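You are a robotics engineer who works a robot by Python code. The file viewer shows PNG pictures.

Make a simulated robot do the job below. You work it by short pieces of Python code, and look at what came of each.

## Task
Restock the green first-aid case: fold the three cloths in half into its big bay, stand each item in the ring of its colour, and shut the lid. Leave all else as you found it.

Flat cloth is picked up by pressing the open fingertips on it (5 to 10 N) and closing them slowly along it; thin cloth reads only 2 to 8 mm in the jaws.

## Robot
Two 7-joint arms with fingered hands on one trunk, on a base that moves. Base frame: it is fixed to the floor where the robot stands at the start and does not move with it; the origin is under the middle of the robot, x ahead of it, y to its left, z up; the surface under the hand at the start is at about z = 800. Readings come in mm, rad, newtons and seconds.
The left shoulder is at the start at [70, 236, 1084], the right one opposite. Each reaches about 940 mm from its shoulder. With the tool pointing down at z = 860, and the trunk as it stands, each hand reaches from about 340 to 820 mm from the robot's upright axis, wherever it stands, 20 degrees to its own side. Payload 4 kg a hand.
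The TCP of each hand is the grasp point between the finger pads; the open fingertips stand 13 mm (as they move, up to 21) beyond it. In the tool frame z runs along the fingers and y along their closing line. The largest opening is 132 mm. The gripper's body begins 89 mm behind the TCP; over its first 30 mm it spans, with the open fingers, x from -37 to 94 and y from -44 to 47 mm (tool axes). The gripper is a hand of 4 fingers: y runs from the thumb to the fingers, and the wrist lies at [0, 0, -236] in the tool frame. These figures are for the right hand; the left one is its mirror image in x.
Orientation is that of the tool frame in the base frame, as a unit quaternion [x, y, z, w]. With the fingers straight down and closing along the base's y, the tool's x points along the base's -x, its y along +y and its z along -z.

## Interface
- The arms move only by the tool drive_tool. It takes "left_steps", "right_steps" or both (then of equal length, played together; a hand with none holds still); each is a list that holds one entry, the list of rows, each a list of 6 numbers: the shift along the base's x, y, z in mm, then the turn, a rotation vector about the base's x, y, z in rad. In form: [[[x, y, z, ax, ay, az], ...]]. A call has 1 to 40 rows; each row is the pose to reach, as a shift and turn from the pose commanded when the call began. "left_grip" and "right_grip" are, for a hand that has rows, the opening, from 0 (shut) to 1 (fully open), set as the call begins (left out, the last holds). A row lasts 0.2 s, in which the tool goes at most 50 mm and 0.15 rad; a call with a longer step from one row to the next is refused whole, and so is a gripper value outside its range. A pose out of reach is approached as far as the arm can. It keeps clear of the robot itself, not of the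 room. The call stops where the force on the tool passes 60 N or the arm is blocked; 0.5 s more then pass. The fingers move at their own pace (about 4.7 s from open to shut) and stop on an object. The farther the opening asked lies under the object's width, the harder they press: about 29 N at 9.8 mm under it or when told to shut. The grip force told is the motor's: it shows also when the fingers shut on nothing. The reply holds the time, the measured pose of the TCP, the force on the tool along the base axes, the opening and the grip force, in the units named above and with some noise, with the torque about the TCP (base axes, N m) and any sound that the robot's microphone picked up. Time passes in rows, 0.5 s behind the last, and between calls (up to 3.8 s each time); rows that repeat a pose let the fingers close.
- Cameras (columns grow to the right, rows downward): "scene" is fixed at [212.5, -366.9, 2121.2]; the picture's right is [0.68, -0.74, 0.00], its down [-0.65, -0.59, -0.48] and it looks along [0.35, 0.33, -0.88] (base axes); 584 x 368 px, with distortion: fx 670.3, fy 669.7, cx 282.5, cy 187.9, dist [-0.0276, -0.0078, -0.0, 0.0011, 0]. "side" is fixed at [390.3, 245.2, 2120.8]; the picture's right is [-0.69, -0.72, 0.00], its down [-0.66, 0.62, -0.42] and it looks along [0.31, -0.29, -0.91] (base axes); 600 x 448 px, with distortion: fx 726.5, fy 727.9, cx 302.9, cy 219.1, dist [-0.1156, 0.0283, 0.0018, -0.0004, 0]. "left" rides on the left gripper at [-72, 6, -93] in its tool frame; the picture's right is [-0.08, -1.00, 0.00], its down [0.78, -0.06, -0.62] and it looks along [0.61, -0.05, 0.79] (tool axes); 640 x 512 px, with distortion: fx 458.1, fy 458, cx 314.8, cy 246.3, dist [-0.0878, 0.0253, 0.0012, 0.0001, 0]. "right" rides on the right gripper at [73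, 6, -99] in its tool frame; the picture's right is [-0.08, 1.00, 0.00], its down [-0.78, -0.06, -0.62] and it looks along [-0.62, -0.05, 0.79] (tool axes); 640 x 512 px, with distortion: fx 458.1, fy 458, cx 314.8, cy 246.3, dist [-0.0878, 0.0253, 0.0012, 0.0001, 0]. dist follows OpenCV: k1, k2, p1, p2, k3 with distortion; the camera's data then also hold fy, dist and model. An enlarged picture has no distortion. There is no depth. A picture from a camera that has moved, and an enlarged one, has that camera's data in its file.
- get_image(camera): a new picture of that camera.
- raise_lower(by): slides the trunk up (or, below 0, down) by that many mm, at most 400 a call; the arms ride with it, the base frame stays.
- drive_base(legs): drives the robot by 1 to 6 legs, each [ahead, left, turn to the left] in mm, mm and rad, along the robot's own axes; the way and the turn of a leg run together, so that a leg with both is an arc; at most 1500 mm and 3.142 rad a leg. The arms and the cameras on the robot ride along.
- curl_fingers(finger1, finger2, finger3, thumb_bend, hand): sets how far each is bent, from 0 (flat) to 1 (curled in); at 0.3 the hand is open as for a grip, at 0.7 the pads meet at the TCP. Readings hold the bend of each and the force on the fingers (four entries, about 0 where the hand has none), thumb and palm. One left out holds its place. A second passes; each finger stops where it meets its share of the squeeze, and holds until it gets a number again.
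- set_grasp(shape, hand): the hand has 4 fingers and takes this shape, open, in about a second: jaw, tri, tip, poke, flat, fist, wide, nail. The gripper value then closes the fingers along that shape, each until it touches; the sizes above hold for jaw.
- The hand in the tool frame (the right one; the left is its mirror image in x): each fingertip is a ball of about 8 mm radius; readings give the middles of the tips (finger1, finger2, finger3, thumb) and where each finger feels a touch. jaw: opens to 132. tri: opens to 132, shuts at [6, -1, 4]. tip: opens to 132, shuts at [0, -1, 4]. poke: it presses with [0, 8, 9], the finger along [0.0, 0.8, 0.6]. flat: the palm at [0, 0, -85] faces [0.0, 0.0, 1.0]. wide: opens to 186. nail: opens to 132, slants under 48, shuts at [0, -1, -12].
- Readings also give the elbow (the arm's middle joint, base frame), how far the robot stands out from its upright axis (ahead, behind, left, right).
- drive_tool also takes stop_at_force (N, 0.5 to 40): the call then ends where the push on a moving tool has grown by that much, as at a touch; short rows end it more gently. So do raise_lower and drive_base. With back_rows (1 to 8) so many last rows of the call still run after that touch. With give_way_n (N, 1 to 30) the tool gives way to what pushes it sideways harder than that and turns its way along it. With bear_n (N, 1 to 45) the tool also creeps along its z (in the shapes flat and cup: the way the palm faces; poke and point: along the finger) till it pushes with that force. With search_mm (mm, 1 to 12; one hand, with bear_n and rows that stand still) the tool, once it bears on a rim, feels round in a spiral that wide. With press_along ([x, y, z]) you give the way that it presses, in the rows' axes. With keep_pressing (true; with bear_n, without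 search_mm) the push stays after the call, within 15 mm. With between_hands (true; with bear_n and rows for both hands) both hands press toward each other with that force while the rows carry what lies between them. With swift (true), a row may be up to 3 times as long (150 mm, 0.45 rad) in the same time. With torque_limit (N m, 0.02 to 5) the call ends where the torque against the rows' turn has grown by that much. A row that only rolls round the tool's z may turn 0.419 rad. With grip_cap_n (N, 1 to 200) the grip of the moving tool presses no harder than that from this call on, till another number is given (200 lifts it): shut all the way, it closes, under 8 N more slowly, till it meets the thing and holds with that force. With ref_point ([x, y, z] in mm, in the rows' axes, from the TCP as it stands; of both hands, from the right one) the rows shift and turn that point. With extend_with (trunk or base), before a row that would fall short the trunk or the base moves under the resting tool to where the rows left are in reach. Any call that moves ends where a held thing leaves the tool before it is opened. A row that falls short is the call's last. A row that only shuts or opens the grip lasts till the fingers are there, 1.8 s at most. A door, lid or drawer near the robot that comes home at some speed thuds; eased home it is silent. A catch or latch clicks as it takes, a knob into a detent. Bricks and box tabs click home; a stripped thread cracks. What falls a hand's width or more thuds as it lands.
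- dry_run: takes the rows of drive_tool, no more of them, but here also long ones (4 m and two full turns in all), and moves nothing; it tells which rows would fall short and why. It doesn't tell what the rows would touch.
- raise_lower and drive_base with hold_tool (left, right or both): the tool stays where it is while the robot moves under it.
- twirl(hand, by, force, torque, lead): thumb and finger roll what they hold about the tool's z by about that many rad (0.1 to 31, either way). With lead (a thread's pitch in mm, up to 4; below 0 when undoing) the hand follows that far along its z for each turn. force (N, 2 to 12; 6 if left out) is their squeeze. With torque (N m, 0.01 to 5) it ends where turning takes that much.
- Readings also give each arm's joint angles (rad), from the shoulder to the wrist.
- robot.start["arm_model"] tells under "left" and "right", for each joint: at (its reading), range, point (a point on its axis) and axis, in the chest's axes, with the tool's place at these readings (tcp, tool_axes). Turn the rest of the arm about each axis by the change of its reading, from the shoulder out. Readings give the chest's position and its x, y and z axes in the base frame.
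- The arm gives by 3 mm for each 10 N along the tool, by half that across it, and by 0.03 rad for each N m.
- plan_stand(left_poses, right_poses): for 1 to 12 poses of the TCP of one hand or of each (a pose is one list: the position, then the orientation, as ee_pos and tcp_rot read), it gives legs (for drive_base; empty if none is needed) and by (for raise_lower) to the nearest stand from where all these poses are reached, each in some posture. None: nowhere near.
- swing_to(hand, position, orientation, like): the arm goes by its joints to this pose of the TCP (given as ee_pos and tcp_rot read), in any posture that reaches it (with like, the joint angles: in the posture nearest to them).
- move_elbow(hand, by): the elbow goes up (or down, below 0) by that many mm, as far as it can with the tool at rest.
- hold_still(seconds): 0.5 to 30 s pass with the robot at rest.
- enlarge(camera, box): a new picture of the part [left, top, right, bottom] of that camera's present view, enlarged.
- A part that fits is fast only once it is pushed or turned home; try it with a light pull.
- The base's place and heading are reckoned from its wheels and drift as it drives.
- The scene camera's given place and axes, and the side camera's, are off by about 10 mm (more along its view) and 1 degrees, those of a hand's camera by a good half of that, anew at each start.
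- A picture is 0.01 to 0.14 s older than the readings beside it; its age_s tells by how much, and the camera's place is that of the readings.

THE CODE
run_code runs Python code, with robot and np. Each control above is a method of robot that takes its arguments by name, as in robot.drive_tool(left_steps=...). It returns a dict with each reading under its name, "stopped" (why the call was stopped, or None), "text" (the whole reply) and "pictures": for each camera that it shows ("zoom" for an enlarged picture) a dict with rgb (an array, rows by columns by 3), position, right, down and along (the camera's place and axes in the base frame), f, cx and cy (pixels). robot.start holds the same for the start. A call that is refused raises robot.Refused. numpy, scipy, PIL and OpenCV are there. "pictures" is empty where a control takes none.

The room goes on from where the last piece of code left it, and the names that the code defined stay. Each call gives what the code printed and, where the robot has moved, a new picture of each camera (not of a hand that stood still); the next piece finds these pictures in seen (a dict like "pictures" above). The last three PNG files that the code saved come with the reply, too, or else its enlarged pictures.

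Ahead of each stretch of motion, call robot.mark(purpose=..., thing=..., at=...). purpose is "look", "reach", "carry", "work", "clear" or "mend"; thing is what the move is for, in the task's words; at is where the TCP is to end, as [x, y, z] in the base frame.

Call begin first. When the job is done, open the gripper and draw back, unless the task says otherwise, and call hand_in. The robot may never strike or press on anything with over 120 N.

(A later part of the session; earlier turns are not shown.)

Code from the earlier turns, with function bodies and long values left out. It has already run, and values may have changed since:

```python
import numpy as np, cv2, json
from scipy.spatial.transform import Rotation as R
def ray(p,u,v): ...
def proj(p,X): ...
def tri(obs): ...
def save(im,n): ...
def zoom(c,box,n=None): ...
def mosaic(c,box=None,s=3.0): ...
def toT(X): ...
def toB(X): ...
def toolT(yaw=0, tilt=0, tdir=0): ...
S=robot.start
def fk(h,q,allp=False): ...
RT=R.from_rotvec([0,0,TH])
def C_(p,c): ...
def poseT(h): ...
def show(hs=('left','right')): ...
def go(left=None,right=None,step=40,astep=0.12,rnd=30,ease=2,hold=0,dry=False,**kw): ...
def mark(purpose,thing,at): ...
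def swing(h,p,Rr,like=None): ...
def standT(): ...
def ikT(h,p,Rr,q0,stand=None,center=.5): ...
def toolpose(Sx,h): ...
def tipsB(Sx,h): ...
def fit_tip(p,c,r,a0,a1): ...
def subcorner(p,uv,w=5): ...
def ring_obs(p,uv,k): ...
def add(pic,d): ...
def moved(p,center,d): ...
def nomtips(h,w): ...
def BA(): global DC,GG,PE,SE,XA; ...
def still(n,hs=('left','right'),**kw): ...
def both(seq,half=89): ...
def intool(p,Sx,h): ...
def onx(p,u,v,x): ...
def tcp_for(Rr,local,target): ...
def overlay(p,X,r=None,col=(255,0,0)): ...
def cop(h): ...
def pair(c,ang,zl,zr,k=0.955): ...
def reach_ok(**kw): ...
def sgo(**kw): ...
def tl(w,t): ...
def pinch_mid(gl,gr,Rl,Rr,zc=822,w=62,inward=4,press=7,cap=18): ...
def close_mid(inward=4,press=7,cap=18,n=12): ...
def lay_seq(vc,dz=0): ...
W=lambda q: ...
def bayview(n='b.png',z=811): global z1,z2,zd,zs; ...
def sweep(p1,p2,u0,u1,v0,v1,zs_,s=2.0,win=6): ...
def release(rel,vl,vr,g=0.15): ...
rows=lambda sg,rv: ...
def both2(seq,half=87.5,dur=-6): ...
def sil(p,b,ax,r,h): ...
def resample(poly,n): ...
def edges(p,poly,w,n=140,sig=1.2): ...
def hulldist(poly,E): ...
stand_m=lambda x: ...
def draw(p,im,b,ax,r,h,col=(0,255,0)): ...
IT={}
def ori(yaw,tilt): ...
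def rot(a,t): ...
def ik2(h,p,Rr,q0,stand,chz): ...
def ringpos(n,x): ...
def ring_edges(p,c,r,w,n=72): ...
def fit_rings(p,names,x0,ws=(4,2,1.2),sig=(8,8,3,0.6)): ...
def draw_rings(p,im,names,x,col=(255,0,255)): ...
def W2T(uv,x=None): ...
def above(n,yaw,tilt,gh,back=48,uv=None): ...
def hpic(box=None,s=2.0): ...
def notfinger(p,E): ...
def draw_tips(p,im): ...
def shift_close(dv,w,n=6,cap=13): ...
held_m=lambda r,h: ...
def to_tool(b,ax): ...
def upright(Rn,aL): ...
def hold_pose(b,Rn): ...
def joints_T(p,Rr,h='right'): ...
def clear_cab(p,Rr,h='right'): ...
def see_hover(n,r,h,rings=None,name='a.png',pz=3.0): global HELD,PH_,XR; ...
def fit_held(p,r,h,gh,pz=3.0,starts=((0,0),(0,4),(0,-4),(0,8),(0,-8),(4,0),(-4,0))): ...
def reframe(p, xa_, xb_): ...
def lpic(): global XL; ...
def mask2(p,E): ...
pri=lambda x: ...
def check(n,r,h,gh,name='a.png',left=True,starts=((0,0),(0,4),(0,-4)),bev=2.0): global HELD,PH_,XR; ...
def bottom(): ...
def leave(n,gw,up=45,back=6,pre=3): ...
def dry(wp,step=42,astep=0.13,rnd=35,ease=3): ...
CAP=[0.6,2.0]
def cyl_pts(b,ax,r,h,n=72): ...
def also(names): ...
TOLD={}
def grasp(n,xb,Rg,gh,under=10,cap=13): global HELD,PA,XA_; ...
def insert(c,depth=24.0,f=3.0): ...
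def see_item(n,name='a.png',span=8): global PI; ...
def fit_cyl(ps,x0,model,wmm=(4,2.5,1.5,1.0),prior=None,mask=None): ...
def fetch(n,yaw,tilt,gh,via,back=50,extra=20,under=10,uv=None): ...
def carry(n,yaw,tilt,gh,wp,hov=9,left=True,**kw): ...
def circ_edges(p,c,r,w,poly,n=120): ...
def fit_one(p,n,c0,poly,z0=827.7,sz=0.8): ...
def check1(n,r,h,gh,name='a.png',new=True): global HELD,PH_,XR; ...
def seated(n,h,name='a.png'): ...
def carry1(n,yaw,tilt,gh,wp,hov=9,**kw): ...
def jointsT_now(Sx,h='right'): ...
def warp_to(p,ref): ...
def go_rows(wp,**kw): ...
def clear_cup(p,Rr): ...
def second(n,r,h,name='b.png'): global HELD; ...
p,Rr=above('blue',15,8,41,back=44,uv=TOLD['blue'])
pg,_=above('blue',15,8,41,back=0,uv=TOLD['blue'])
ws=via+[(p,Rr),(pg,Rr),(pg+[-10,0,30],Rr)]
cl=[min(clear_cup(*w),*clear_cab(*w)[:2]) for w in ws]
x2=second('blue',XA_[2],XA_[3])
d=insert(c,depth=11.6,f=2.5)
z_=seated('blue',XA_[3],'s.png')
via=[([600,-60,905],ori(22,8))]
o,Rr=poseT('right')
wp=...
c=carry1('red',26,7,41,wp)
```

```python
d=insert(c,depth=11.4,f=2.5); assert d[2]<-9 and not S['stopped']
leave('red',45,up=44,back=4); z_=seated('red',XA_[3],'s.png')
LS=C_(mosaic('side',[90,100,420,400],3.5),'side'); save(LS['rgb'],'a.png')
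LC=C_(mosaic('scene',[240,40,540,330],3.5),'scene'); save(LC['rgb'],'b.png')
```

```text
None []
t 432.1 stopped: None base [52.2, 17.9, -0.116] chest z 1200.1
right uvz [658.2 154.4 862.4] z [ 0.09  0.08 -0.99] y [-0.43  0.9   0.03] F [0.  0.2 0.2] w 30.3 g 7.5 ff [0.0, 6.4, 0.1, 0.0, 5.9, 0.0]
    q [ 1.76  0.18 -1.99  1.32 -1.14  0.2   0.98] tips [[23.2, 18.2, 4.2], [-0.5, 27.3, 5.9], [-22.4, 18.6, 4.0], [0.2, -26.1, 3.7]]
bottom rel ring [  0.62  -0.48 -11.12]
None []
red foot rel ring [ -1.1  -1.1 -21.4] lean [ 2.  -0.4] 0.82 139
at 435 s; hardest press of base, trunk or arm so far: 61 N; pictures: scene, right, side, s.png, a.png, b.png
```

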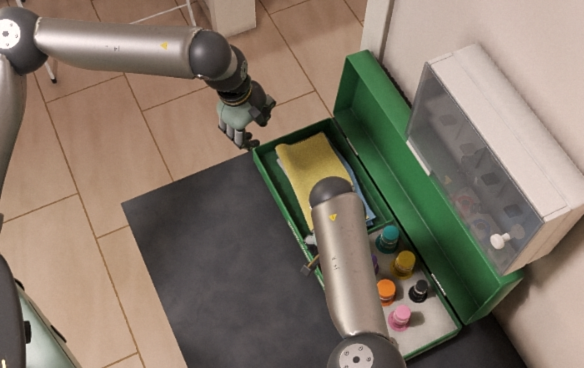

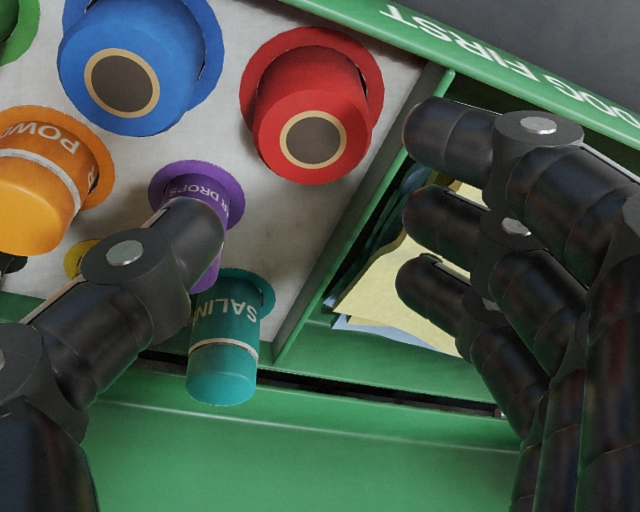

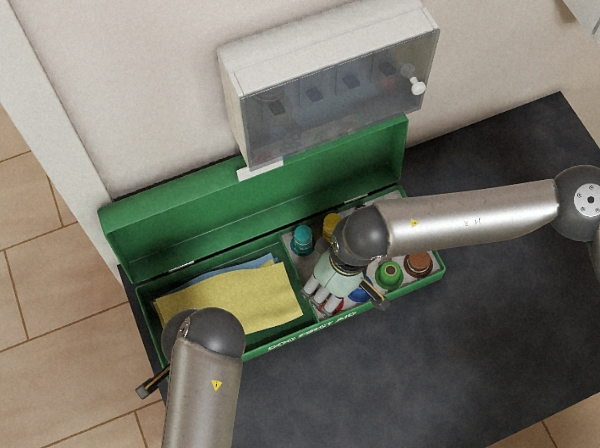

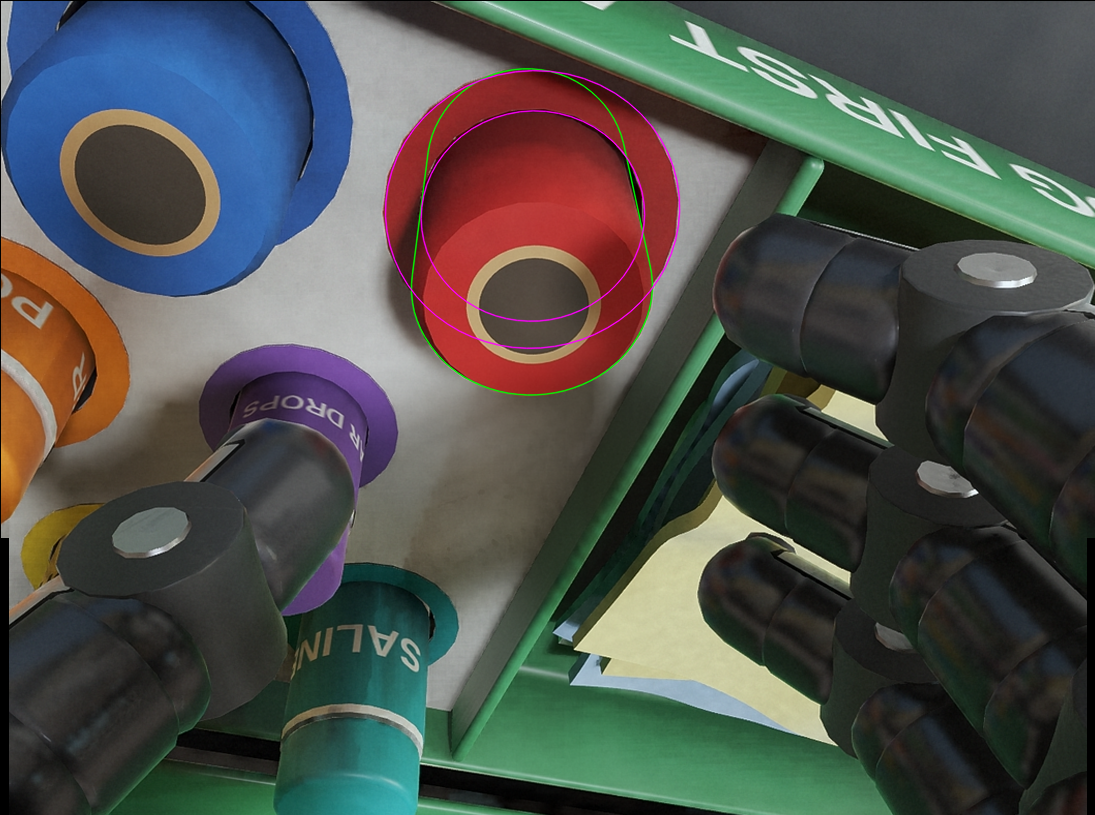

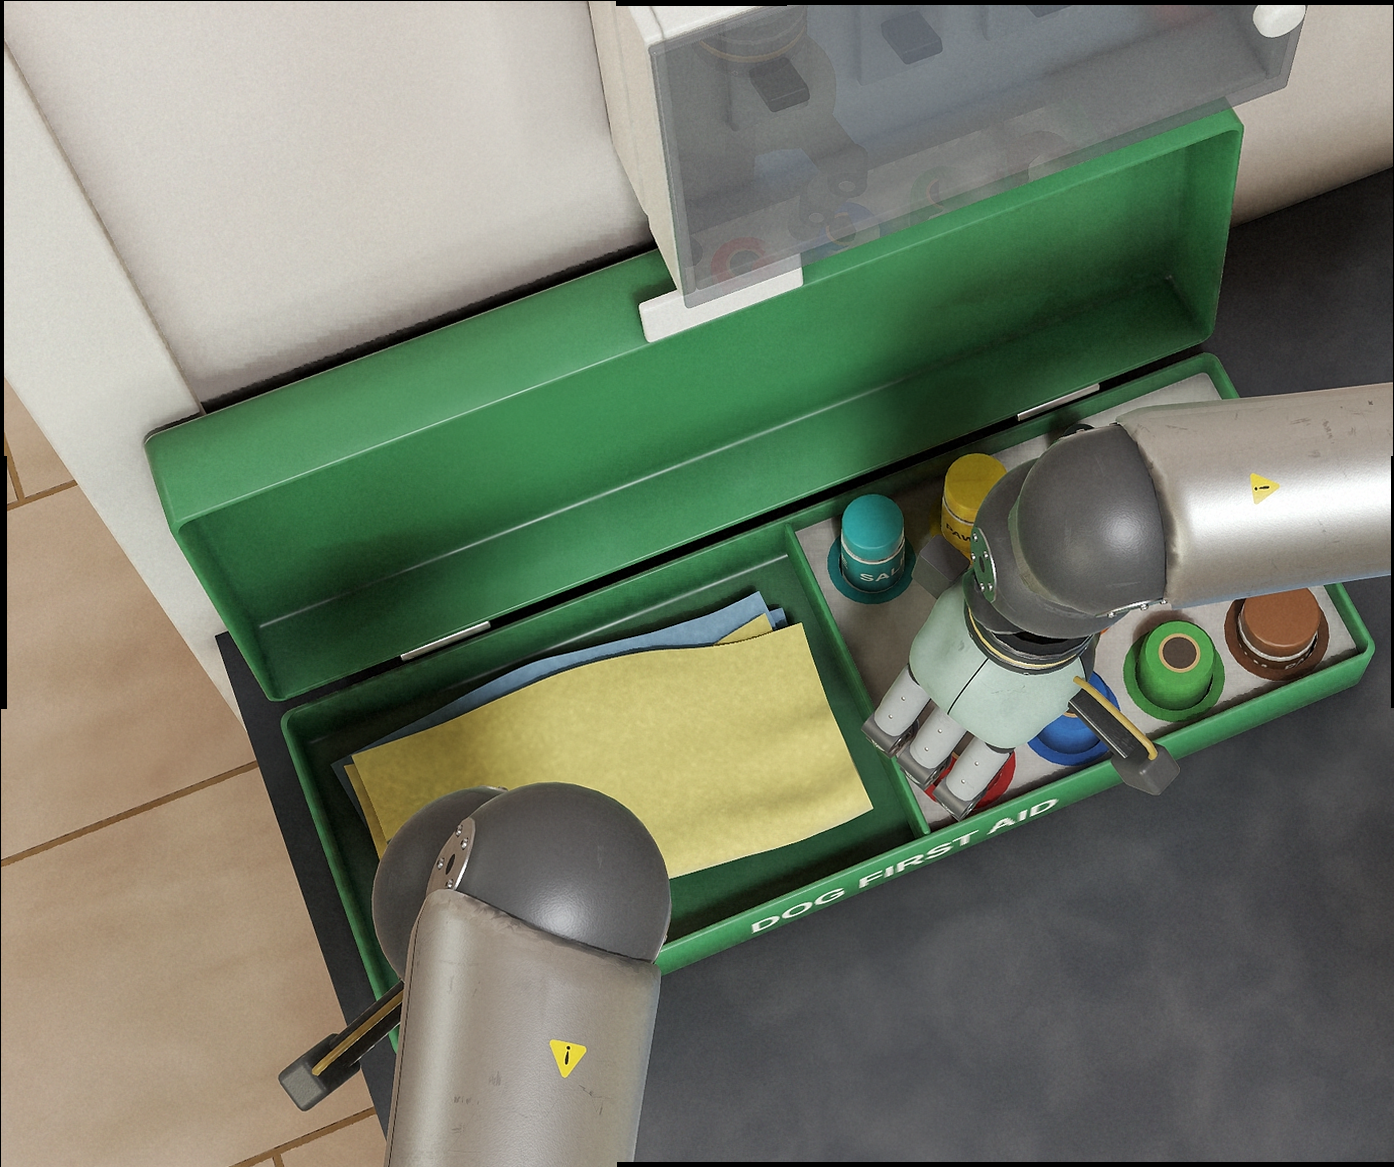

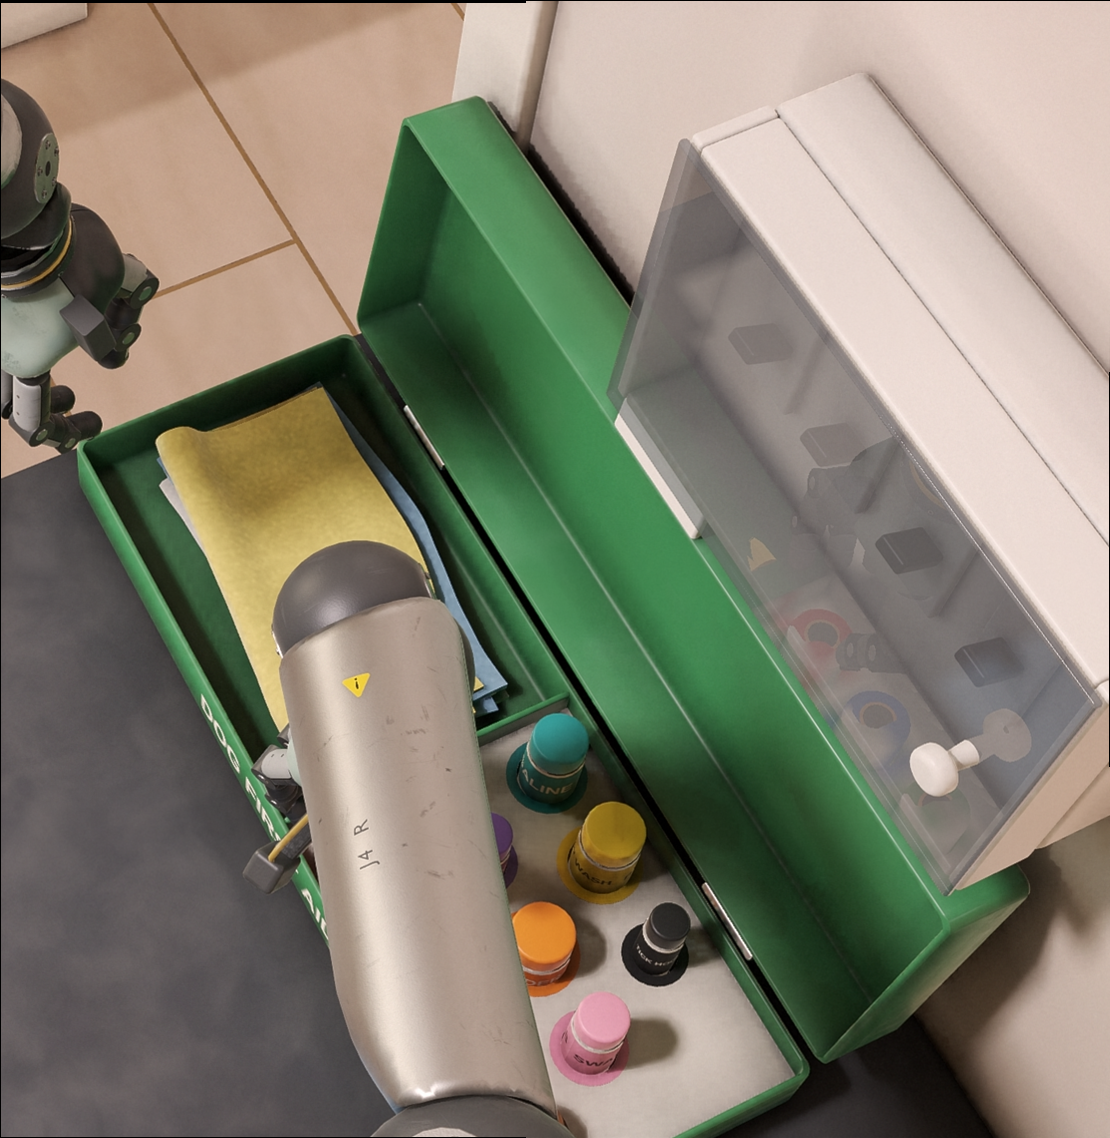

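```python
TS=C_(zoom('side',[230,150,290,195]),'side'); TC=C_(zoom('scene',[395,130,465,174]),'scene')
a_=cv2.resize(TS['rgb'],None,fx=1.5,fy=1.5); b_=cv2.resize(TC['rgb'],None,fx=1.5,fy=1.5); b_=cv2.copyMakeBorder(b_,0,a_.shape[0]-b_.shape[0],0,0,cv2.BORDER_CONSTANT)
save(np.hstack([a_,b_]),'a.png'); print(a_.shape,b_.shape)
for n,(s_,c_) in dict(rimL=((178,524),(405,122)),backL=((146,441),(480,97)),rimR=((1243,125),(947,928)),hingeL0=((402,657),(406,407)),hingeL1=((490,625),(443,466)),hingeR0=((1018,418),(705,885)),hingeR1=((1099,387),(751,958)),tabL=((648,341),(615,421)),tabR=((803,285),(695,539)),lidlowL=((272,699),(358,329)),caseBL=((282,714),(349,337))).items():
    X,e=tri([(LS,*s_),(LC,*c_)]); print(n,toT(X).round(1),np.round(e[0],1))
```

```text
(670, 900, 3) (670, 876, 3)
rimL [ 832.9  484.9 1052.5] 0.1
backL [ 884.4  487.6 1045.1] 0.6
rimR [ 837.7  -60.7 1050.6] 0.1
hingeL0 [817.3 418.2 853. ] 0.5
hingeL1 [817.2 369.1 852.6] 1.1
hingeR0 [821.   58.  849.3] 0.5
hingeR1 [820.7   8.8 850.7] 0.7
tabL [ 836.5  253.5 1056.4] 0.5
tabR [ 838.4  174.  1052.9] 0.9
lidlowL [821.8 489.1 847.1] 1.5
caseBL [813.5 487.  844.9] 0.7
at 435 s; hardest press of base, trunk or arm so far: 61 N; pictures: a.png
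```

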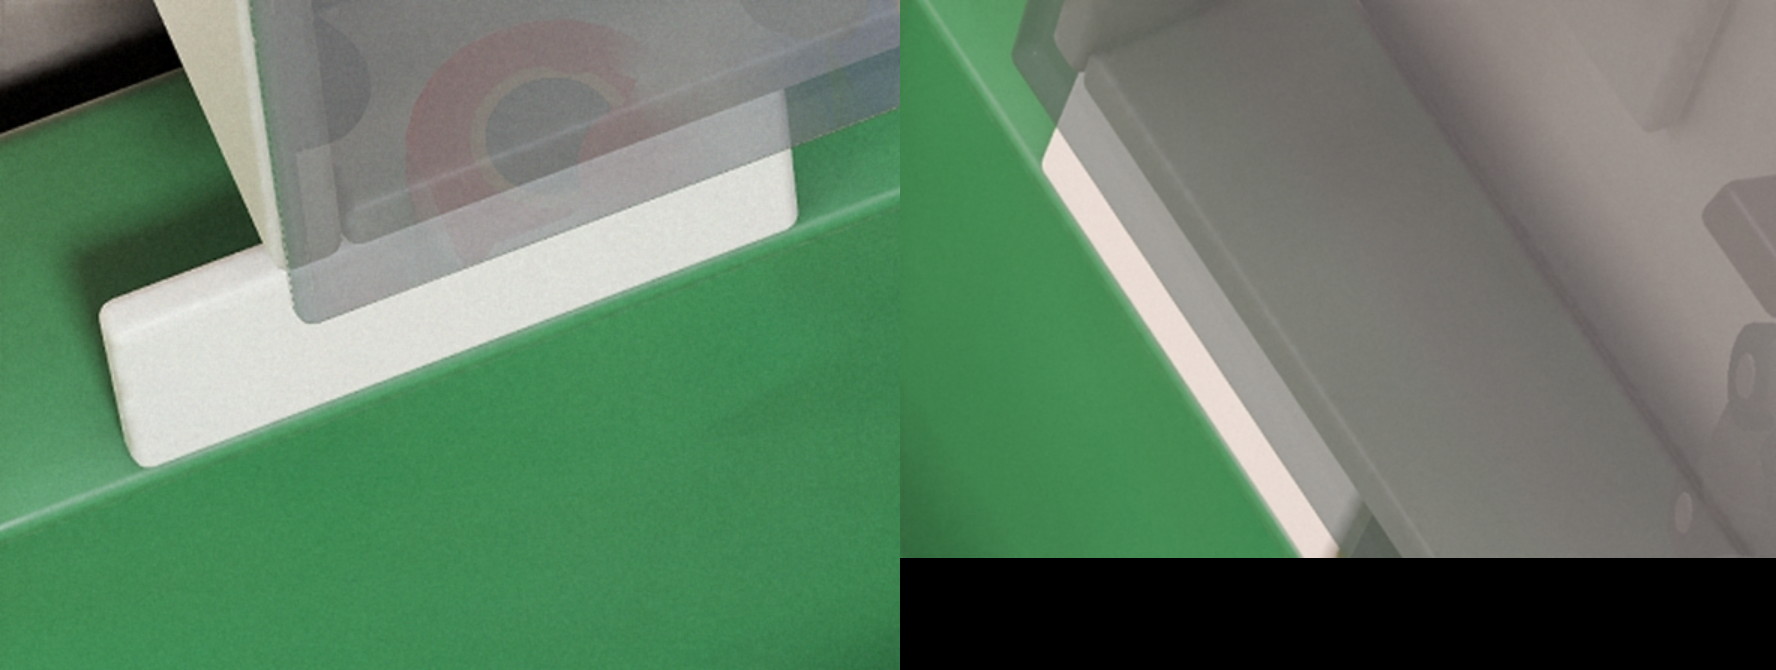

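```python
def onv(p,a,b,v):
    o,d=ray(p,a,b); o=toT(o); d=toT(d); return o+d*(v-o[1])/d[1]
def onplane(p,a,b,P0,N):
    o,d=ray(p,a,b); o=toT(o); d=toT(d); return o+d*((np.array(P0)-o)@N)/(d@N)
al=np.radians(94.6); er=np.array([-np.cos(al),0,np.sin(al)]); en=np.array([np.sin(al),0,np.cos(al)])
X,e=tri([(TS,143/1.5,465/1.5),(TC,(1043-900)/1.5,165/1.5)]); tb=toT(X); print('tab base left',tb.round(1),e)
tt=onplane(TS,110/1.5,335/1.5,tb,en); print('tab top front',tt.round(1),'len',((tt-tb)@er).round(1))
tk=onplane(TS,101/1.5,305/1.5,tt,er); print('tab top back',tk.round(1),'thick',((tk-tt)@en).round(1))
X,e=tri([(TS,303/1.5,322/1.5),(TC,(1013-900)/1.5,55/1.5)]); print('door corner',toT(X).round(1),e)
X,e=tri([(LS,650,47),(LC,683,141)]); print('door top left',toT(X).round(1),e)
X,e=tri([(TS,350/1.5,238/1.5),(TC,(1087-900)/1.5,80/1.5)]); print('box inner corner',toT(X).round(1),e)
H=np.array([818.5,0,848.]); print('tab base r,n',((tb-H)@er).round(1),((tb-H)@en).round(1))
pl=C_(robot.get_image(camera='left')['pictures']['left'],'left'); PL,g_,a_=lpic() if False else (None,0,0)
im=pl['rgb'].copy()
def w2l(P): 
    P=np.array(P,float); return np.r_[W2T(P,XLW),P[2]+XLW[2]]
XLW=np.array([-2.0,-10.6,1.1,-1.0])
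for P in [(817.3,418.2,851),(817.2,369.1,851),(821.8,489.1,847.1),(813.5,487,844.9)]:
    q=proj(pl,toB(w2l(P)))[0]; cv2.circle(im,(int(q[0]),int(q[1])),2,(255,0,0),-1)
save(cv2.resize(im,None,fx=1.6,fy=1.6),'a.png'); show()
```

```text
tab base left [ 836.7  252.8 1054.5] [0.1675529711297008, 0.16755297112931333]
tab top front [ 838.8  253.4 1081.1] len 26.7
tab top back [ 842.9  253.  1080.8] thick 4.1
door corner [ 811.   238.7 1120.7] [0.12400102033326604, 0.12400102033320265]
door top left [ 812.3  237.9 1319.4] [0.6674257245555016, 0.6674257245554935]
box inner corner [ 818.3  230.6 1120.8] [0.07006770555505465, 0.07006770555486898]
tab base r,n 207.3 1.5
t 434.8 stopped: None base [52.2, 17.9, -0.116] chest z 1200.1
left uvz [ 601.7  409.3 1030.6] z [ 0.22  0.05 -0.97] y [-0.94 -0.25 -0.23] F [-0.2 -0.4 -0.3] w 19.2 g 0.2 ff [0.1, 0.0, 0.0, 0.0, 0.0, 0.0]
    q [ 2.15  0.58 -2.06  1.57 -1.27  0.29 -0.6 ] tips [[-22.6, 17.6, 4.5], [-0.7, 18.1, 6.3], [22.2, 17.8, 4.7], [0.3, -20.1, 3.8]]
right uvz [654.4 152.7 906.2] z [ 0.09  0.08 -0.99] y [-0.43  0.9   0.04] F [-0.   0.1 -0.2] w 44.9 g 0.1 ff [0.1, 0.0, 0.2, 0.0, 0.0, 0.0]
    q [ 1.83  0.2  -1.95  1.36 -1.21  0.23  0.99] tips [[23.4, 30.3, 4.5], [-0.1, 30.3, 4.8], [-23.7, 30.7, 5.7], [0.4, -31.6, 4.2]]
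at 435 s; hardest press of base, trunk or arm so far: 61 N; pictures: a.png
```

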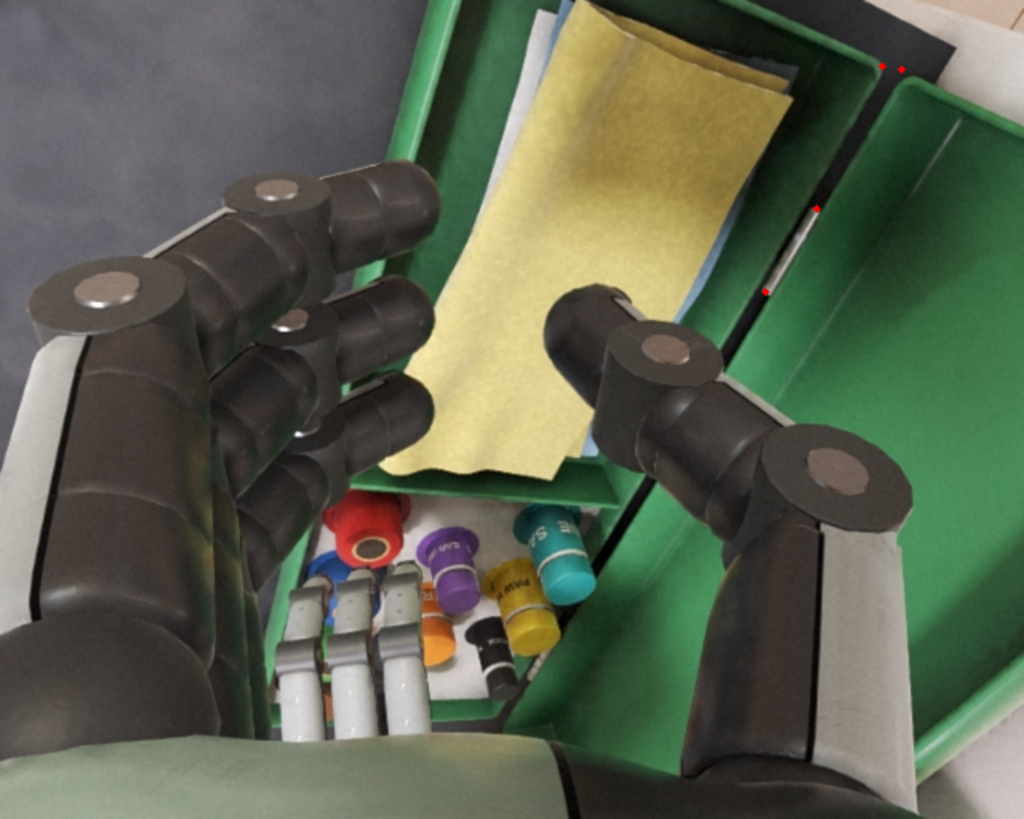

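```python
import inspect
for c in ['scene','side','left','right']:
    r=robot.get_image(camera=c)
    globals()['P_'+c]=r['pictures'][c]
from PIL import Image
a=Image.fromarray(P_scene['rgb']).resize((1168,736)); a.save('scene.png')
b=Image.fromarray(P_side['rgb']).resize((1200,896)); b.save('side.png')
Image.fromarray(np.hstack([P_left['rgb'],P_right['rgb']])).save('hands.png')
```

```text
at 435 s; hardest press of base, trunk or arm so far: 61 N; pictures: scene.png, side.png, hands.png
```

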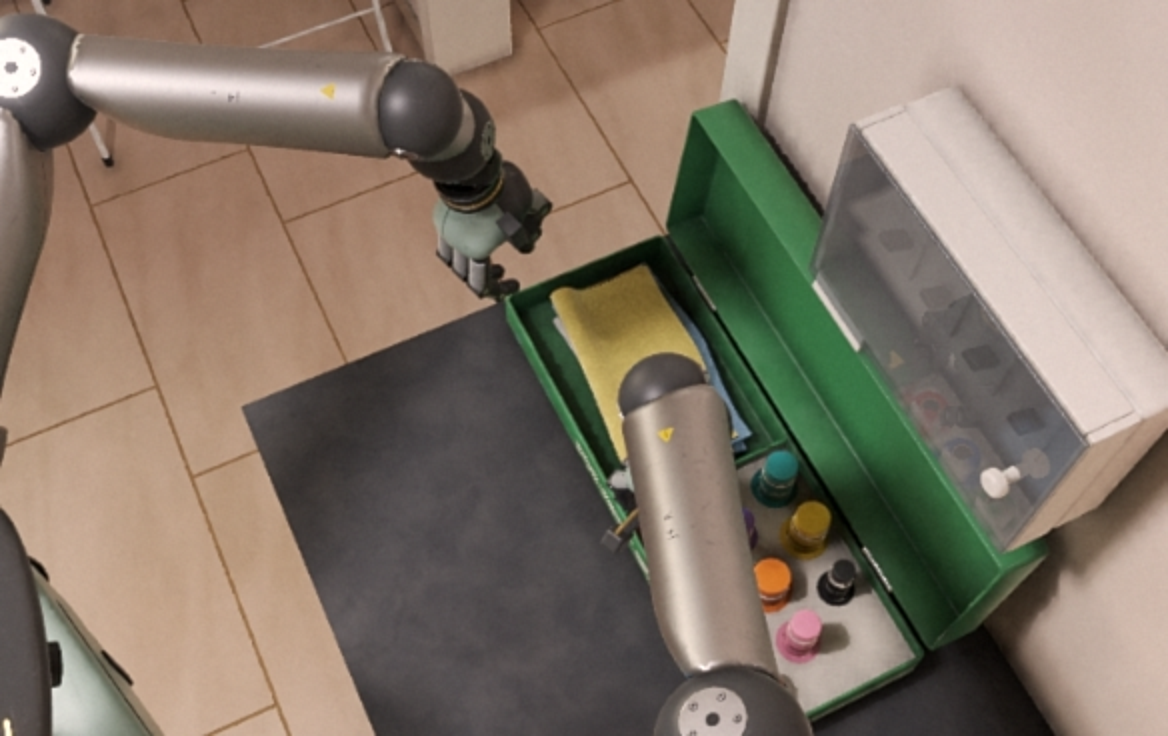

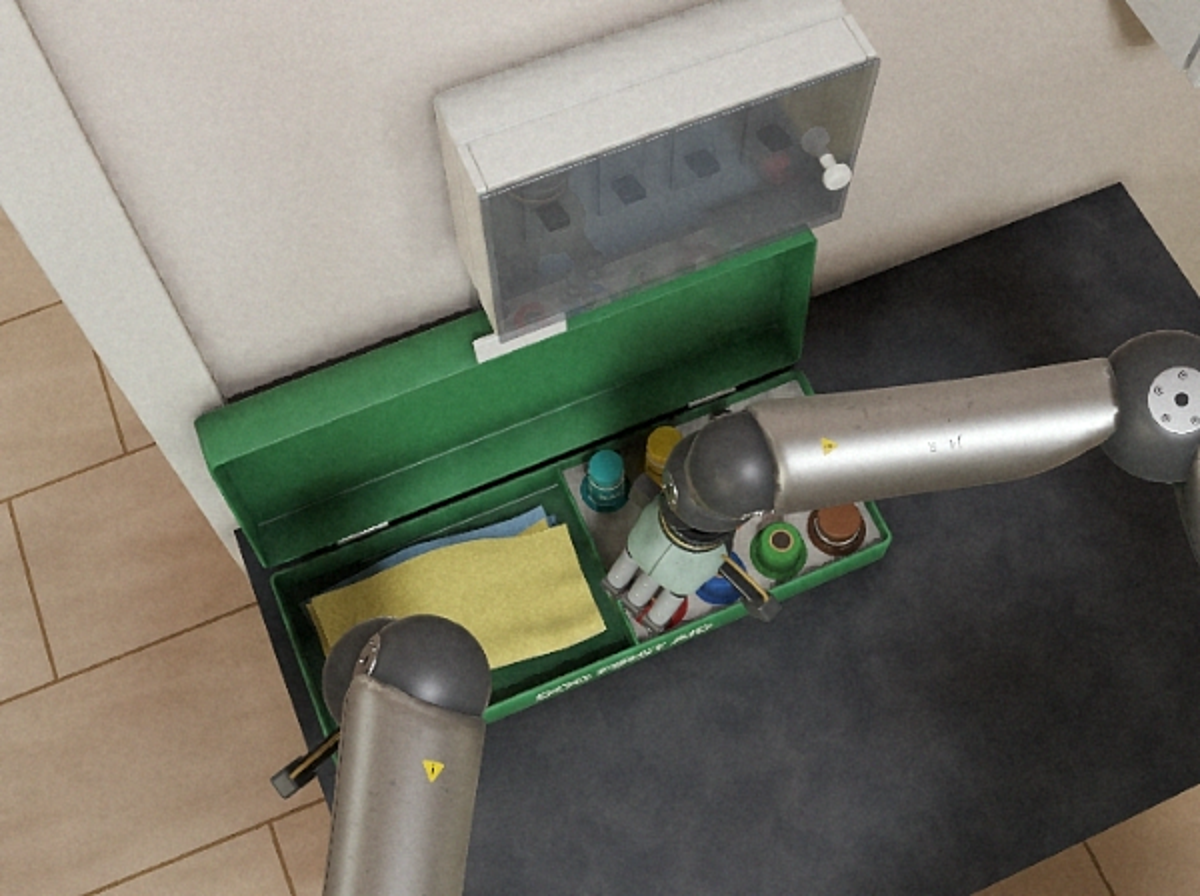

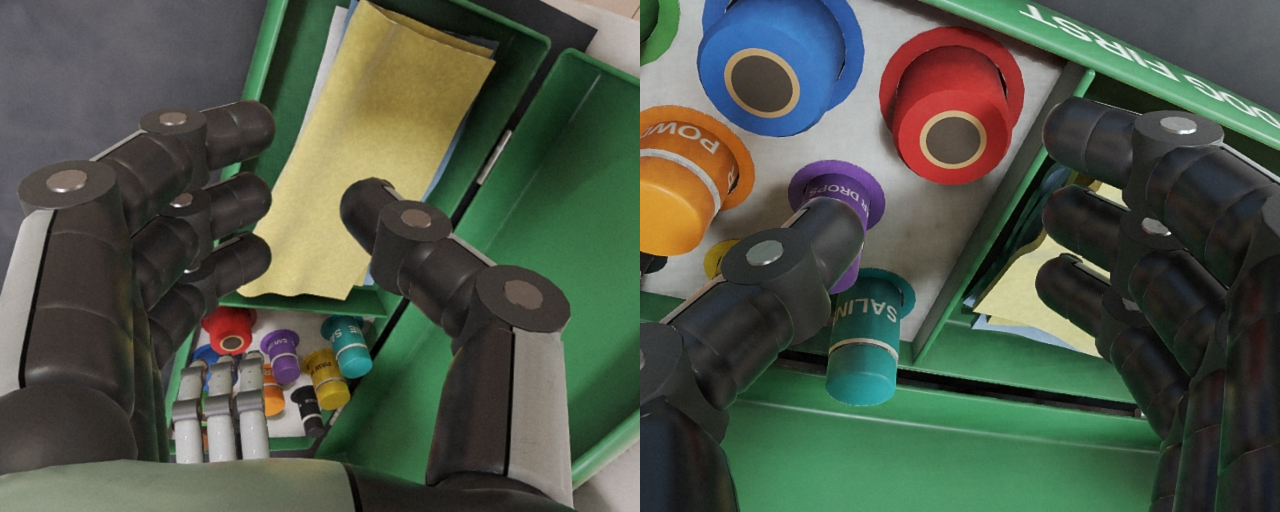

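```python
show()
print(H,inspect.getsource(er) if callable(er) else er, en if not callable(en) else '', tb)
def ER(th): a=np.radians(th); return np.array([-np.cos(a),0,np.sin(a)])
def EN(th): a=np.radians(th); return np.array([np.sin(a),0,np.cos(a)])
HW=np.array([818.5,0,848.])
def lidP(th,r,n,v): return HW+r*ER(th)+n*EN(th)+[0,v,0]
def RL(t,lean): 
    Rr=toolT(90,t,0)*R.from_euler('y',lean,degrees=True); return Rr
print(RL(38,30).as_matrix().round(2))
def handpts(w):
    # spheres (x,y,z,r) in tool frame, left hand
    yt=-(w/2+10.3); yf=w/2+8.5; out=[]
    for x,yy,sg,r0 in [(0,yt,-1,9),(23,yf,1,8),(0,yf,1,8),(-23,yf,1,8)]:
        tip=np.array([x,yy,4.5]); dj=tip+[0,22*sg,-20]; mj=np.array([x,sg*(43+w*0.25),-45]); bj=np.array([x,sg*36,-92])
        for a,b,ra,rb in [(tip,dj,r0,11),(dj,mj,11,12),(mj,bj,12,13)]:
            for s in np.linspace(0,1,5): out.append(np.r_[a+(b-a)*s,ra+(rb-ra)*s])
    for z in (-95,-115,-135):
        for x in (-32,0,32):
            for y in (-36,0,39): out.append([x,y,z,9])
    for z in (-170,-205,-236): out.append([0,0,z,52 if z<-200 else 42])
    for s in np.linspace(0,1,4): out.append([-40-45*s,6,-125+25*s,16])
    return np.array(out)
def boxd(P,lo,hi): 
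    lo=np.array(lo,float); hi=np.array(hi,float); d=np.linalg.norm(P-np.clip(P,lo,hi),axis=1)
    ins=np.minimum(P-lo,hi-P).min(1); return np.where(d>0,d,-ins)
def clr(p,Rr,w,th):
    hp=handpts(w); P=p+Rr.apply(hp[:,:3]); r=hp[:,3]
    L=np.c_[(P-HW)@ER(th),P[:,1],(P-HW)@EN(th)]
    tab=boxd(L,(204,174,1.5),(234,253,6))-r
    return dict(cab=(boxd(P,(811,-60,1120),(907,238.7,1320))-r).min(),wall=(907-P[:,0]-r).min(),lid=(boxd(L,(0,-62,0),(204,489,51))-r).min(),
        case=(boxd(P,(616,-60,800),(815,487,845))-r).min(),table=(P[:,2]-r-802.6).min(),tabT=tab[:15].min(),tabF=tab[15:60].min())
def fmt(d): return ' '.join(f'{k} {v:.1f}' for k,v in d.items())
def thumbL(w): return np.array([0,-(w/2+10.3),4.])
for t,le,v in [(38,30,245),(38,30,238),(38,-30,238),(42,-30,238),(42,-35,238),(45,-25,238)]:
    Rr=RL(t,le); p=tcp_for(Rr,thumbL(30),lidP(94.6,224,19,v)); print(t,le,v,p.round(0),fmt(clr(p,Rr,30,94.6)))
```

```text
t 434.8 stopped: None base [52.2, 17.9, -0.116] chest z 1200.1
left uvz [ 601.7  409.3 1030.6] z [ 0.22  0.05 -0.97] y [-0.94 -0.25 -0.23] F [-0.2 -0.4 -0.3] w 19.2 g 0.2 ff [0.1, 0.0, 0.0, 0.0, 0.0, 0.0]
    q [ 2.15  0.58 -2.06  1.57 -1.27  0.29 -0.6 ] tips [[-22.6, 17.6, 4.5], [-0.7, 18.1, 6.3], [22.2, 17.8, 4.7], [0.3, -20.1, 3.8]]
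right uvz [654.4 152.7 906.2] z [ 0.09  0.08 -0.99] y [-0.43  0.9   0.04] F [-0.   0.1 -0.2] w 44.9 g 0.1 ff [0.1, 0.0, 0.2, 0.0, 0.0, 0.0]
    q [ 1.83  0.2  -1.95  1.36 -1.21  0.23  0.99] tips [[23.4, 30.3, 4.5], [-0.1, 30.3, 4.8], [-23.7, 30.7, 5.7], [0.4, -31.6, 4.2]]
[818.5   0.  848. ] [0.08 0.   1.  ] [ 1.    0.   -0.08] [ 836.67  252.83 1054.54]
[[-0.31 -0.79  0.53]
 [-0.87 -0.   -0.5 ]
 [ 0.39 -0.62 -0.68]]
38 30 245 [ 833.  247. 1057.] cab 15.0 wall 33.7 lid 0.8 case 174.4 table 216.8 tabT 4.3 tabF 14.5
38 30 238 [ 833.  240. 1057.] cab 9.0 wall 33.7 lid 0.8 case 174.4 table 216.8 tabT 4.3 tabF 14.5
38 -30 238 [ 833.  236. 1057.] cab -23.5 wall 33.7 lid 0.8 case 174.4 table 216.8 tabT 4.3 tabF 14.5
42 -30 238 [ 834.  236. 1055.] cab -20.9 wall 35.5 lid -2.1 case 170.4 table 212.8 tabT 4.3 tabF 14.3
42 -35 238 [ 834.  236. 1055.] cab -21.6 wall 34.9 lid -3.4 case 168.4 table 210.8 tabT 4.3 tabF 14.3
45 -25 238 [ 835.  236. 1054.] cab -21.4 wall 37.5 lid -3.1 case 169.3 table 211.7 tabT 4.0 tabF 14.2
at 435 s; hardest press of base, trunk or arm so far: 61 N; pictures: none, as the robot has not moved
```

```python
res=[]
for t in (26,30,34,38):
  for le in (20,25,30,35):
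    for w in (24,30,36,42):
      for r in (222,225,228):
        Rr=RL(t,le); p=tcp_for(Rr,thumbL(w),lidP(94.6,r,21,240)); c=clr(p,Rr,w,94.6)
        res.append((min(c['cab']-3,c['lid'],c['tabT']+3,c['tabF']),t,le,w,r,c))
res.sort(key=lambda a:-a[0])
for a in res[:25]: print(a[1:5],fmt(a[5]))
for t,le in [(30,30),(34,30),(26,30)]:
    Rr=RL(t,le); p=w2l(tcp_for(Rr,thumbL(36),lidP(94.6,225,21,240))); P,q,m=joints_T(p,Rr,'left'); print(t,le,q.round(2),round(m,2),P[3].round(0),P[5].round(0))
```

```text
(34, 35, 42, 225) cab 13.6 wall 29.2 lid 10.0 case 170.6 table 213.0 tabT 6.3 tabF 24.7
(30, 35, 42, 225) cab 13.7 wall 27.5 lid 11.7 case 175.4 table 217.8 tabT 6.2 tabF 25.3
(26, 35, 36, 228) cab 12.2 wall 25.5 lid 11.2 case 184.3 table 226.7 tabT 6.2 tabF 18.5
(26, 35, 36, 225) cab 13.8 wall 25.8 lid 11.2 case 181.3 table 223.7 tabT 6.2 tabF 20.4
(26, 35, 42, 228) cab 12.4 wall 25.5 lid 14.6 case 181.7 table 224.1 tabT 6.2 tabF 24.4
(26, 35, 42, 225) cab 14.0 wall 25.8 lid 11.6 case 178.7 table 221.1 tabT 6.2 tabF 26.2
(30, 35, 42, 228) cab 12.1 wall 27.2 lid 13.3 case 178.4 table 220.8 tabT 6.2 tabF 24.0
(34, 35, 42, 228) cab 11.8 wall 29.0 lid 10.0 case 173.6 table 216.0 tabT 6.3 tabF 23.2
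(34, 35, 42, 222) cab 15.3 wall 29.5 lid 8.7 case 167.6 table 210.0 tabT 6.3 tabF 26.4
(30, 35, 42, 222) cab 15.5 wall 27.7 lid 8.7 case 172.4 table 214.8 tabT 6.2 tabF 26.7
(34, 30, 42, 222) cab 12.5 wall 30.0 lid 8.7 case 169.8 table 212.2 tabT 6.3 tabF 26.4
(26, 35, 36, 222) cab 15.6 wall 26.0 lid 8.6 case 178.4 table 220.8 tabT 6.2 tabF 21.3
(26, 35, 42, 222) cab 15.8 wall 26.0 lid 8.6 case 175.7 table 218.1 tabT 6.2 tabF 27.2
(30, 30, 36, 222) cab 12.3 wall 28.2 lid 8.6 case 176.9 table 219.3 tabT 6.2 tabF 20.7
(30, 30, 42, 222) cab 12.6 wall 28.2 lid 8.6 case 173.9 table 216.3 tabT 6.2 tabF 26.7
(26, 30, 36, 222) cab 12.4 wall 26.4 lid 8.6 case 179.9 table 222.3 tabT 6.2 tabF 21.3
(26, 30, 42, 222) cab 12.6 wall 26.4 lid 8.6 case 177.2 table 219.6 tabT 6.2 tabF 27.2
(30, 35, 36, 222) cab 15.3 wall 27.7 lid 8.4 case 175.4 table 217.8 tabT 6.2 tabF 20.7
(30, 35, 36, 225) cab 13.5 wall 27.5 lid 8.4 case 178.4 table 220.8 tabT 6.2 tabF 19.4
(30, 35, 36, 228) cab 12.0 wall 27.2 lid 8.4 case 181.4 table 223.8 tabT 6.2 tabF 18.2
(26, 30, 42, 225) cab 11.1 wall 26.2 lid 11.6 case 180.2 table 222.6 tabT 6.2 tabF 26.2
(26, 30, 36, 225) cab 10.9 wall 26.2 lid 11.6 case 182.8 table 225.2 tabT 6.2 tabF 20.4
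(30, 30, 42, 225) cab 10.9 wall 27.9 lid 11.6 case 176.9 table 219.3 tabT 6.2 tabF 25.3
(34, 30, 42, 225) cab 10.7 wall 29.7 lid 11.1 case 172.8 table 215.2 tabT 6.3 tabF 24.7
(38, 30, 42, 222) cab 12.5 wall 31.8 lid 7.7 case 164.9 table 207.3 tabT 6.3 tabF 26.3
30 30 [ 1.86  0.07 -2.21  0.64 -0.46  0.85 -0.74] 0.29 [ 378.  367. 1282.] [ 728.  348. 1238.]
34 30 [ 1.84  0.14 -2.07  0.75 -0.54  0.7  -0.87] 0.4 [ 372.  389. 1280.] [ 717.  348. 1228.]
26 30 [ 1.85  0.   -2.36  0.52 -0.32  1.01 -0.57] 0.17 [ 384.  347. 1275.] [ 740.  348. 1246.]
at 435 s; hardest press of base, trunk or arm so far: 61 N; pictures: none, as the robot has not moved
```

```python
TH=[94.6,86,76,60,45,30,20,8,0]
TT=[34,35,37,44,51,59,64,70,72]
LE=[30,30,27,20,14,8,5,2,0]
RR=[224,224,224,224,223,222,221,219.5,219]
def swingpose(th,w,n=15.0,v=240,dr=0):
    f=lambda A_:np.interp(-th,-np.array(TH),A_)
    Rr=RL(f(TT),f(LE)); return tcp_for(Rr,thumbL(w),lidP(th,f(RR)+dr,n,v)),Rr
q0=np.array(S['left_joint angles']); cz=S['chest position'][2]
for th,w in [(94.6,40),(90,34),(86,28),(80,16),(76,10),(70,9),(60,9),(45,9),(30,9),(20,9),(8,9),(0,9)]:
    p,Rr=swingpose(th,w); c=clr(p,Rr,w,th)
    q,e,m=ik2('left',w2l(p),Rr,q0,standT(),cz); q0=q
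    t_,Rt,P,A_=fk('left',q,True); u,v,hd=standT(); P=R.from_euler('z',hd,degrees=True).apply(P+[3,0,cz])+[u,v,0]
    f2=p+Rr.apply([0,w/2+8.5,5]); 
    print(th,w,p.round(0),fmt(c),'| f2 r',((f2-HW)@ER(th)).round(0),'q',q.round(2),round(m,2),round(e,2),'elb',P[3].round(0),'wr',P[5].round(0))
for pr,Rr in [((470,-40,950),ori(35,28)),((450,-60,960),ori(35,25)),((480,-20,940),ori(35,30))]:
    P,q,m=joints_T(np.array(pr,float),Rr,'right'); print(pr,q.round(2),round(m,2),P[3].round(0),P[5].round(0))
```

```text
Traceback (most recent call last):
  File "code165", line 11, in <module>
    q,e,m=ik2('left',w2l(p),Rr,q0,standT(),cz); q0=q
                                  ~~~~~~^^
  File "code13", line 8, in standT
    x,y,a=S['robot x, y, heading']; t=toT([x,y,0]); return (t[0],t[1],np.degrees(a-TH))
                                      ~~~^^^^^^^^^
  File "code6", line 47, in toT
    X=np.array(X,float); c,s=np.cos(TH),np.sin(TH); return np.stack([c*X[...,0]+s*X[...,1],-s*X[...,0]+c*X[...,1],X[...,2]],-1)
                                                           ~~~~~~~~^^^^^^^^^^^^^^^^^^^^^^^^^^^^^^^^^^^^^^^^^^^^^^^^^^^^^^^^^^^^
ValueError: all input arrays must have the same shape
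at 435 s; hardest press of base, trunk or arm so far: 61 N; pictures: none, as the robot has not moved
```

```python
TH=float(RT.as_rotvec()[2]); print(TH,np.degrees(TH),standT(),poseT('left')[0])
import types
used=set()
for n in ['toT','toB','fk','pose_rel','ik2','standT','C_','ray','onz','onv','onplane','proj','tri','orthoT','mosaic','save','still','W2T','w2l']:
    f=globals().get(n)
    if f: used|=set(f.__code__.co_names)
print([n for n in ['TT','LE','RR','RL','ER','EN','HW','clr','fmt','res','P','q','m','r','c','p','a','b','t','w','v','cz','q0'] if n in used])
THS=[94.6,86,76,60,45,30,20,8,0]
def swingpose(th,w,n=15.0,v=240,dr=0):
    f=lambda A_:np.interp(-th,-np.array(THS),A_)
    Rr=RL(f(TT),f(LE)); return tcp_for(Rr,thumbL(w),lidP(th,f(RR)+dr,n,v)),Rr
q0=np.array(S['left_joint angles']); cz=S['chest position'][2]
for th,w in [(94.6,40),(90,34),(86,28),(80,16),(76,10),(70,9),(60,9),(45,9),(30,9),(20,9),(8,9),(0,9)]:
    p,Rr=swingpose(th,w); c=clr(p,Rr,w,th)
    q,e,m=ik2('left',w2l(p),Rr,q0,standT(),cz); q0=q
    t_,Rt,P,A_=fk('left',q,True); u,v,hd=standT(); P=R.from_euler('z',hd,degrees=True).apply(P+[3,0,cz])+[u,v,0]
    f2=p+Rr.apply([0,w/2+8.5,5]); 
    print(th,w,p.round(0),fmt(c),'| f2 r',((f2-HW)@ER(th)).round(0),'q',q.round(2),round(m,2),round(e,2),'elb',P[3].round(0),'wr',P[5].round(0))
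for pr,Rr in [((470,-40,950),ori(35,28)),((450,-60,960),ori(35,25)),((480,-20,940),ori(35,30))]:
    P,q,m=joints_T(np.array(pr,float),Rr,'right'); print(pr,q.round(2),round(m,2),P[3].round(0),P[5].round(0))
```

```text
-0.37137912948143276 -21.278456718528624 (np.float64(42.14548237765091), np.float64(35.62314297132017), np.float64(14.632146295011074)) [ 601.7   409.26 1030.6 ]
[]
94.6 40 [ 824.  242. 1056.] cab 11.0 wall 35.8 lid 10.7 case 173.4 table 215.8 tabT 0.3 tabF 28.4 | f2 r 187.0 q [ 1.84  0.18 -2.01  0.8  -0.59  0.64 -0.92] 0.45 0.0 elb [ 368.  401. 1280.] wr [ 710.  349. 1227.]
90 34 [ 809.  242. 1059.] cab 9.7 wall 54.0 lid 10.6 case 178.0 table 220.4 tabT 0.2 tabF 23.2 | f2 r 193.0 q [ 1.83  0.26 -1.9   0.92 -0.68  0.54 -0.97] 0.56 0.0 elb [ 358.  424. 1280.] wr [ 693.  349. 1229.]
86 28 [ 796.  242. 1061.] cab 9.2 wall 69.8 lid 10.6 case 181.5 table 223.9 tabT 0.2 tabF 17.9 | f2 r 199.0 q [ 1.83  0.32 -1.84  1.02 -0.71  0.48 -0.98] 0.62 0.0 elb [ 350.  442. 1279.] wr [ 678.  349. 1230.]
80 16 [ 778.  242. 1063.] cab 12.7 wall 94.0 lid 3.2 case 186.8 table 229.2 tabT 0.2 tabF 7.6 | f2 r 208.0 q [ 1.84  0.39 -1.8   1.17 -0.73  0.36 -0.96] 0.69 0.0 elb [ 336.  464. 1281.] wr [ 654.  342. 1232.]
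76 10 [ 764.  242. 1063.] cab 23.9 wall 110.0 lid -0.7 case 187.9 table 230.3 tabT 0.2 tabF 3.4 | f2 r 212.0 q [ 1.84  0.44 -1.79  1.27 -0.73  0.29 -0.94] 0.73 0.0 elb [ 327.  477. 1282.] wr [ 637.  338. 1232.]
70 9 [ 742.  242. 1057.] cab 46.7 wall 134.4 lid -0.1 case 182.2 table 224.6 tabT 0.2 tabF 4.1 | f2 r 214.0 q [ 1.84  0.51 -1.77  1.45 -0.73  0.14 -0.9 ] 0.74 0.0 elb [ 311.  499. 1280.] wr [ 605.  328. 1224.]
60 9 [ 706.  241. 1042.] cab 87.2 wall 173.4 lid 3.2 case 166.4 table 208.8 tabT 0.1 tabF 5.4 | f2 r 216.0 q [ 1.82  0.61 -1.76  1.7  -0.73 -0.11 -0.86] 0.73 0.0 elb [ 290.  525. 1269.] wr [ 552.  312. 1203.]
45 9 [ 659.  241. 1007.] cab 148.2 wall 225.4 lid 7.7 case 130.0 table 172.4 tabT 0.1 tabF 6.1 | f2 r 219.0 q [ 1.68  0.71 -1.69  1.98 -0.74 -0.49 -0.86] 0.54 0.0 elb [ 271.  550. 1228.] wr [ 481.  288. 1153.]
30 9 [623. 241. 961.] cab 207.0 wall 263.8 lid 8.5 case 84.1 table 124.0 tabT -0.0 tabF 6.2 | f2 r 221.0 q [ 1.37  0.78 -1.58  2.14 -0.58 -0.9  -1.1 ] 0.37 0.0 elb [ 250.  562. 1147.] wr [ 422.  264. 1083.]
20 9 [606. 240. 926.] cab 243.7 wall 281.6 lid 7.5 case 55.6 table 87.0 tabT -0.1 tabF 6.0 | f2 r 223.0 q [ 1.11  0.8  -1.6   2.17  0.02 -1.05 -1.68] 0.34 0.0 elb [ 221.  563. 1083.] wr [ 394.  251. 1030.]
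8 9 [594. 240. 881.] cab 284.8 wall 294.3 lid 6.0 case 22.3 table 38.8 tabT -0.1 tabF 5.6 | f2 r 224.0 q [ 0.92  0.71 -1.77  2.08  0.83 -0.96 -2.35] 0.43 0.0 elb [ 215.  534. 1025.] wr [372. 239. 963.]
0 9 [591. 240. 850.] cab 309.6 wall 298.0 lid 5.5 case 15.0 table 6.4 tabT -0.2 tabF 5.1 | f2 r 227.0 q [ 0.78  0.65 -1.73  1.99  0.98 -0.87 -2.51] 0.48 0.0 elb [203. 512. 988.] wr [366. 231. 924.]
(470, -40, 950) [ 1.58  1.   -1.42  2.51 -1.47 -0.24  1.14] 0.0 [ 446. -386. 1208.] [ 426.  -90. 1161.]
(450, -60, 960) [ 1.68  1.04 -1.45  2.51 -1.47 -0.09  1.11] 0.0 [ 435. -398. 1226.] [ 432. -102. 1179.]
(480, -20, 940) [ 1.53  0.94 -1.43  2.51 -1.47 -0.36  1.19] 0.0 [ 458. -369. 1197.] [ 418.  -75. 1145.]
at 435 s; hardest press of base, trunk or arm so far: 61 N; pictures: none, as the robot has not moved
```

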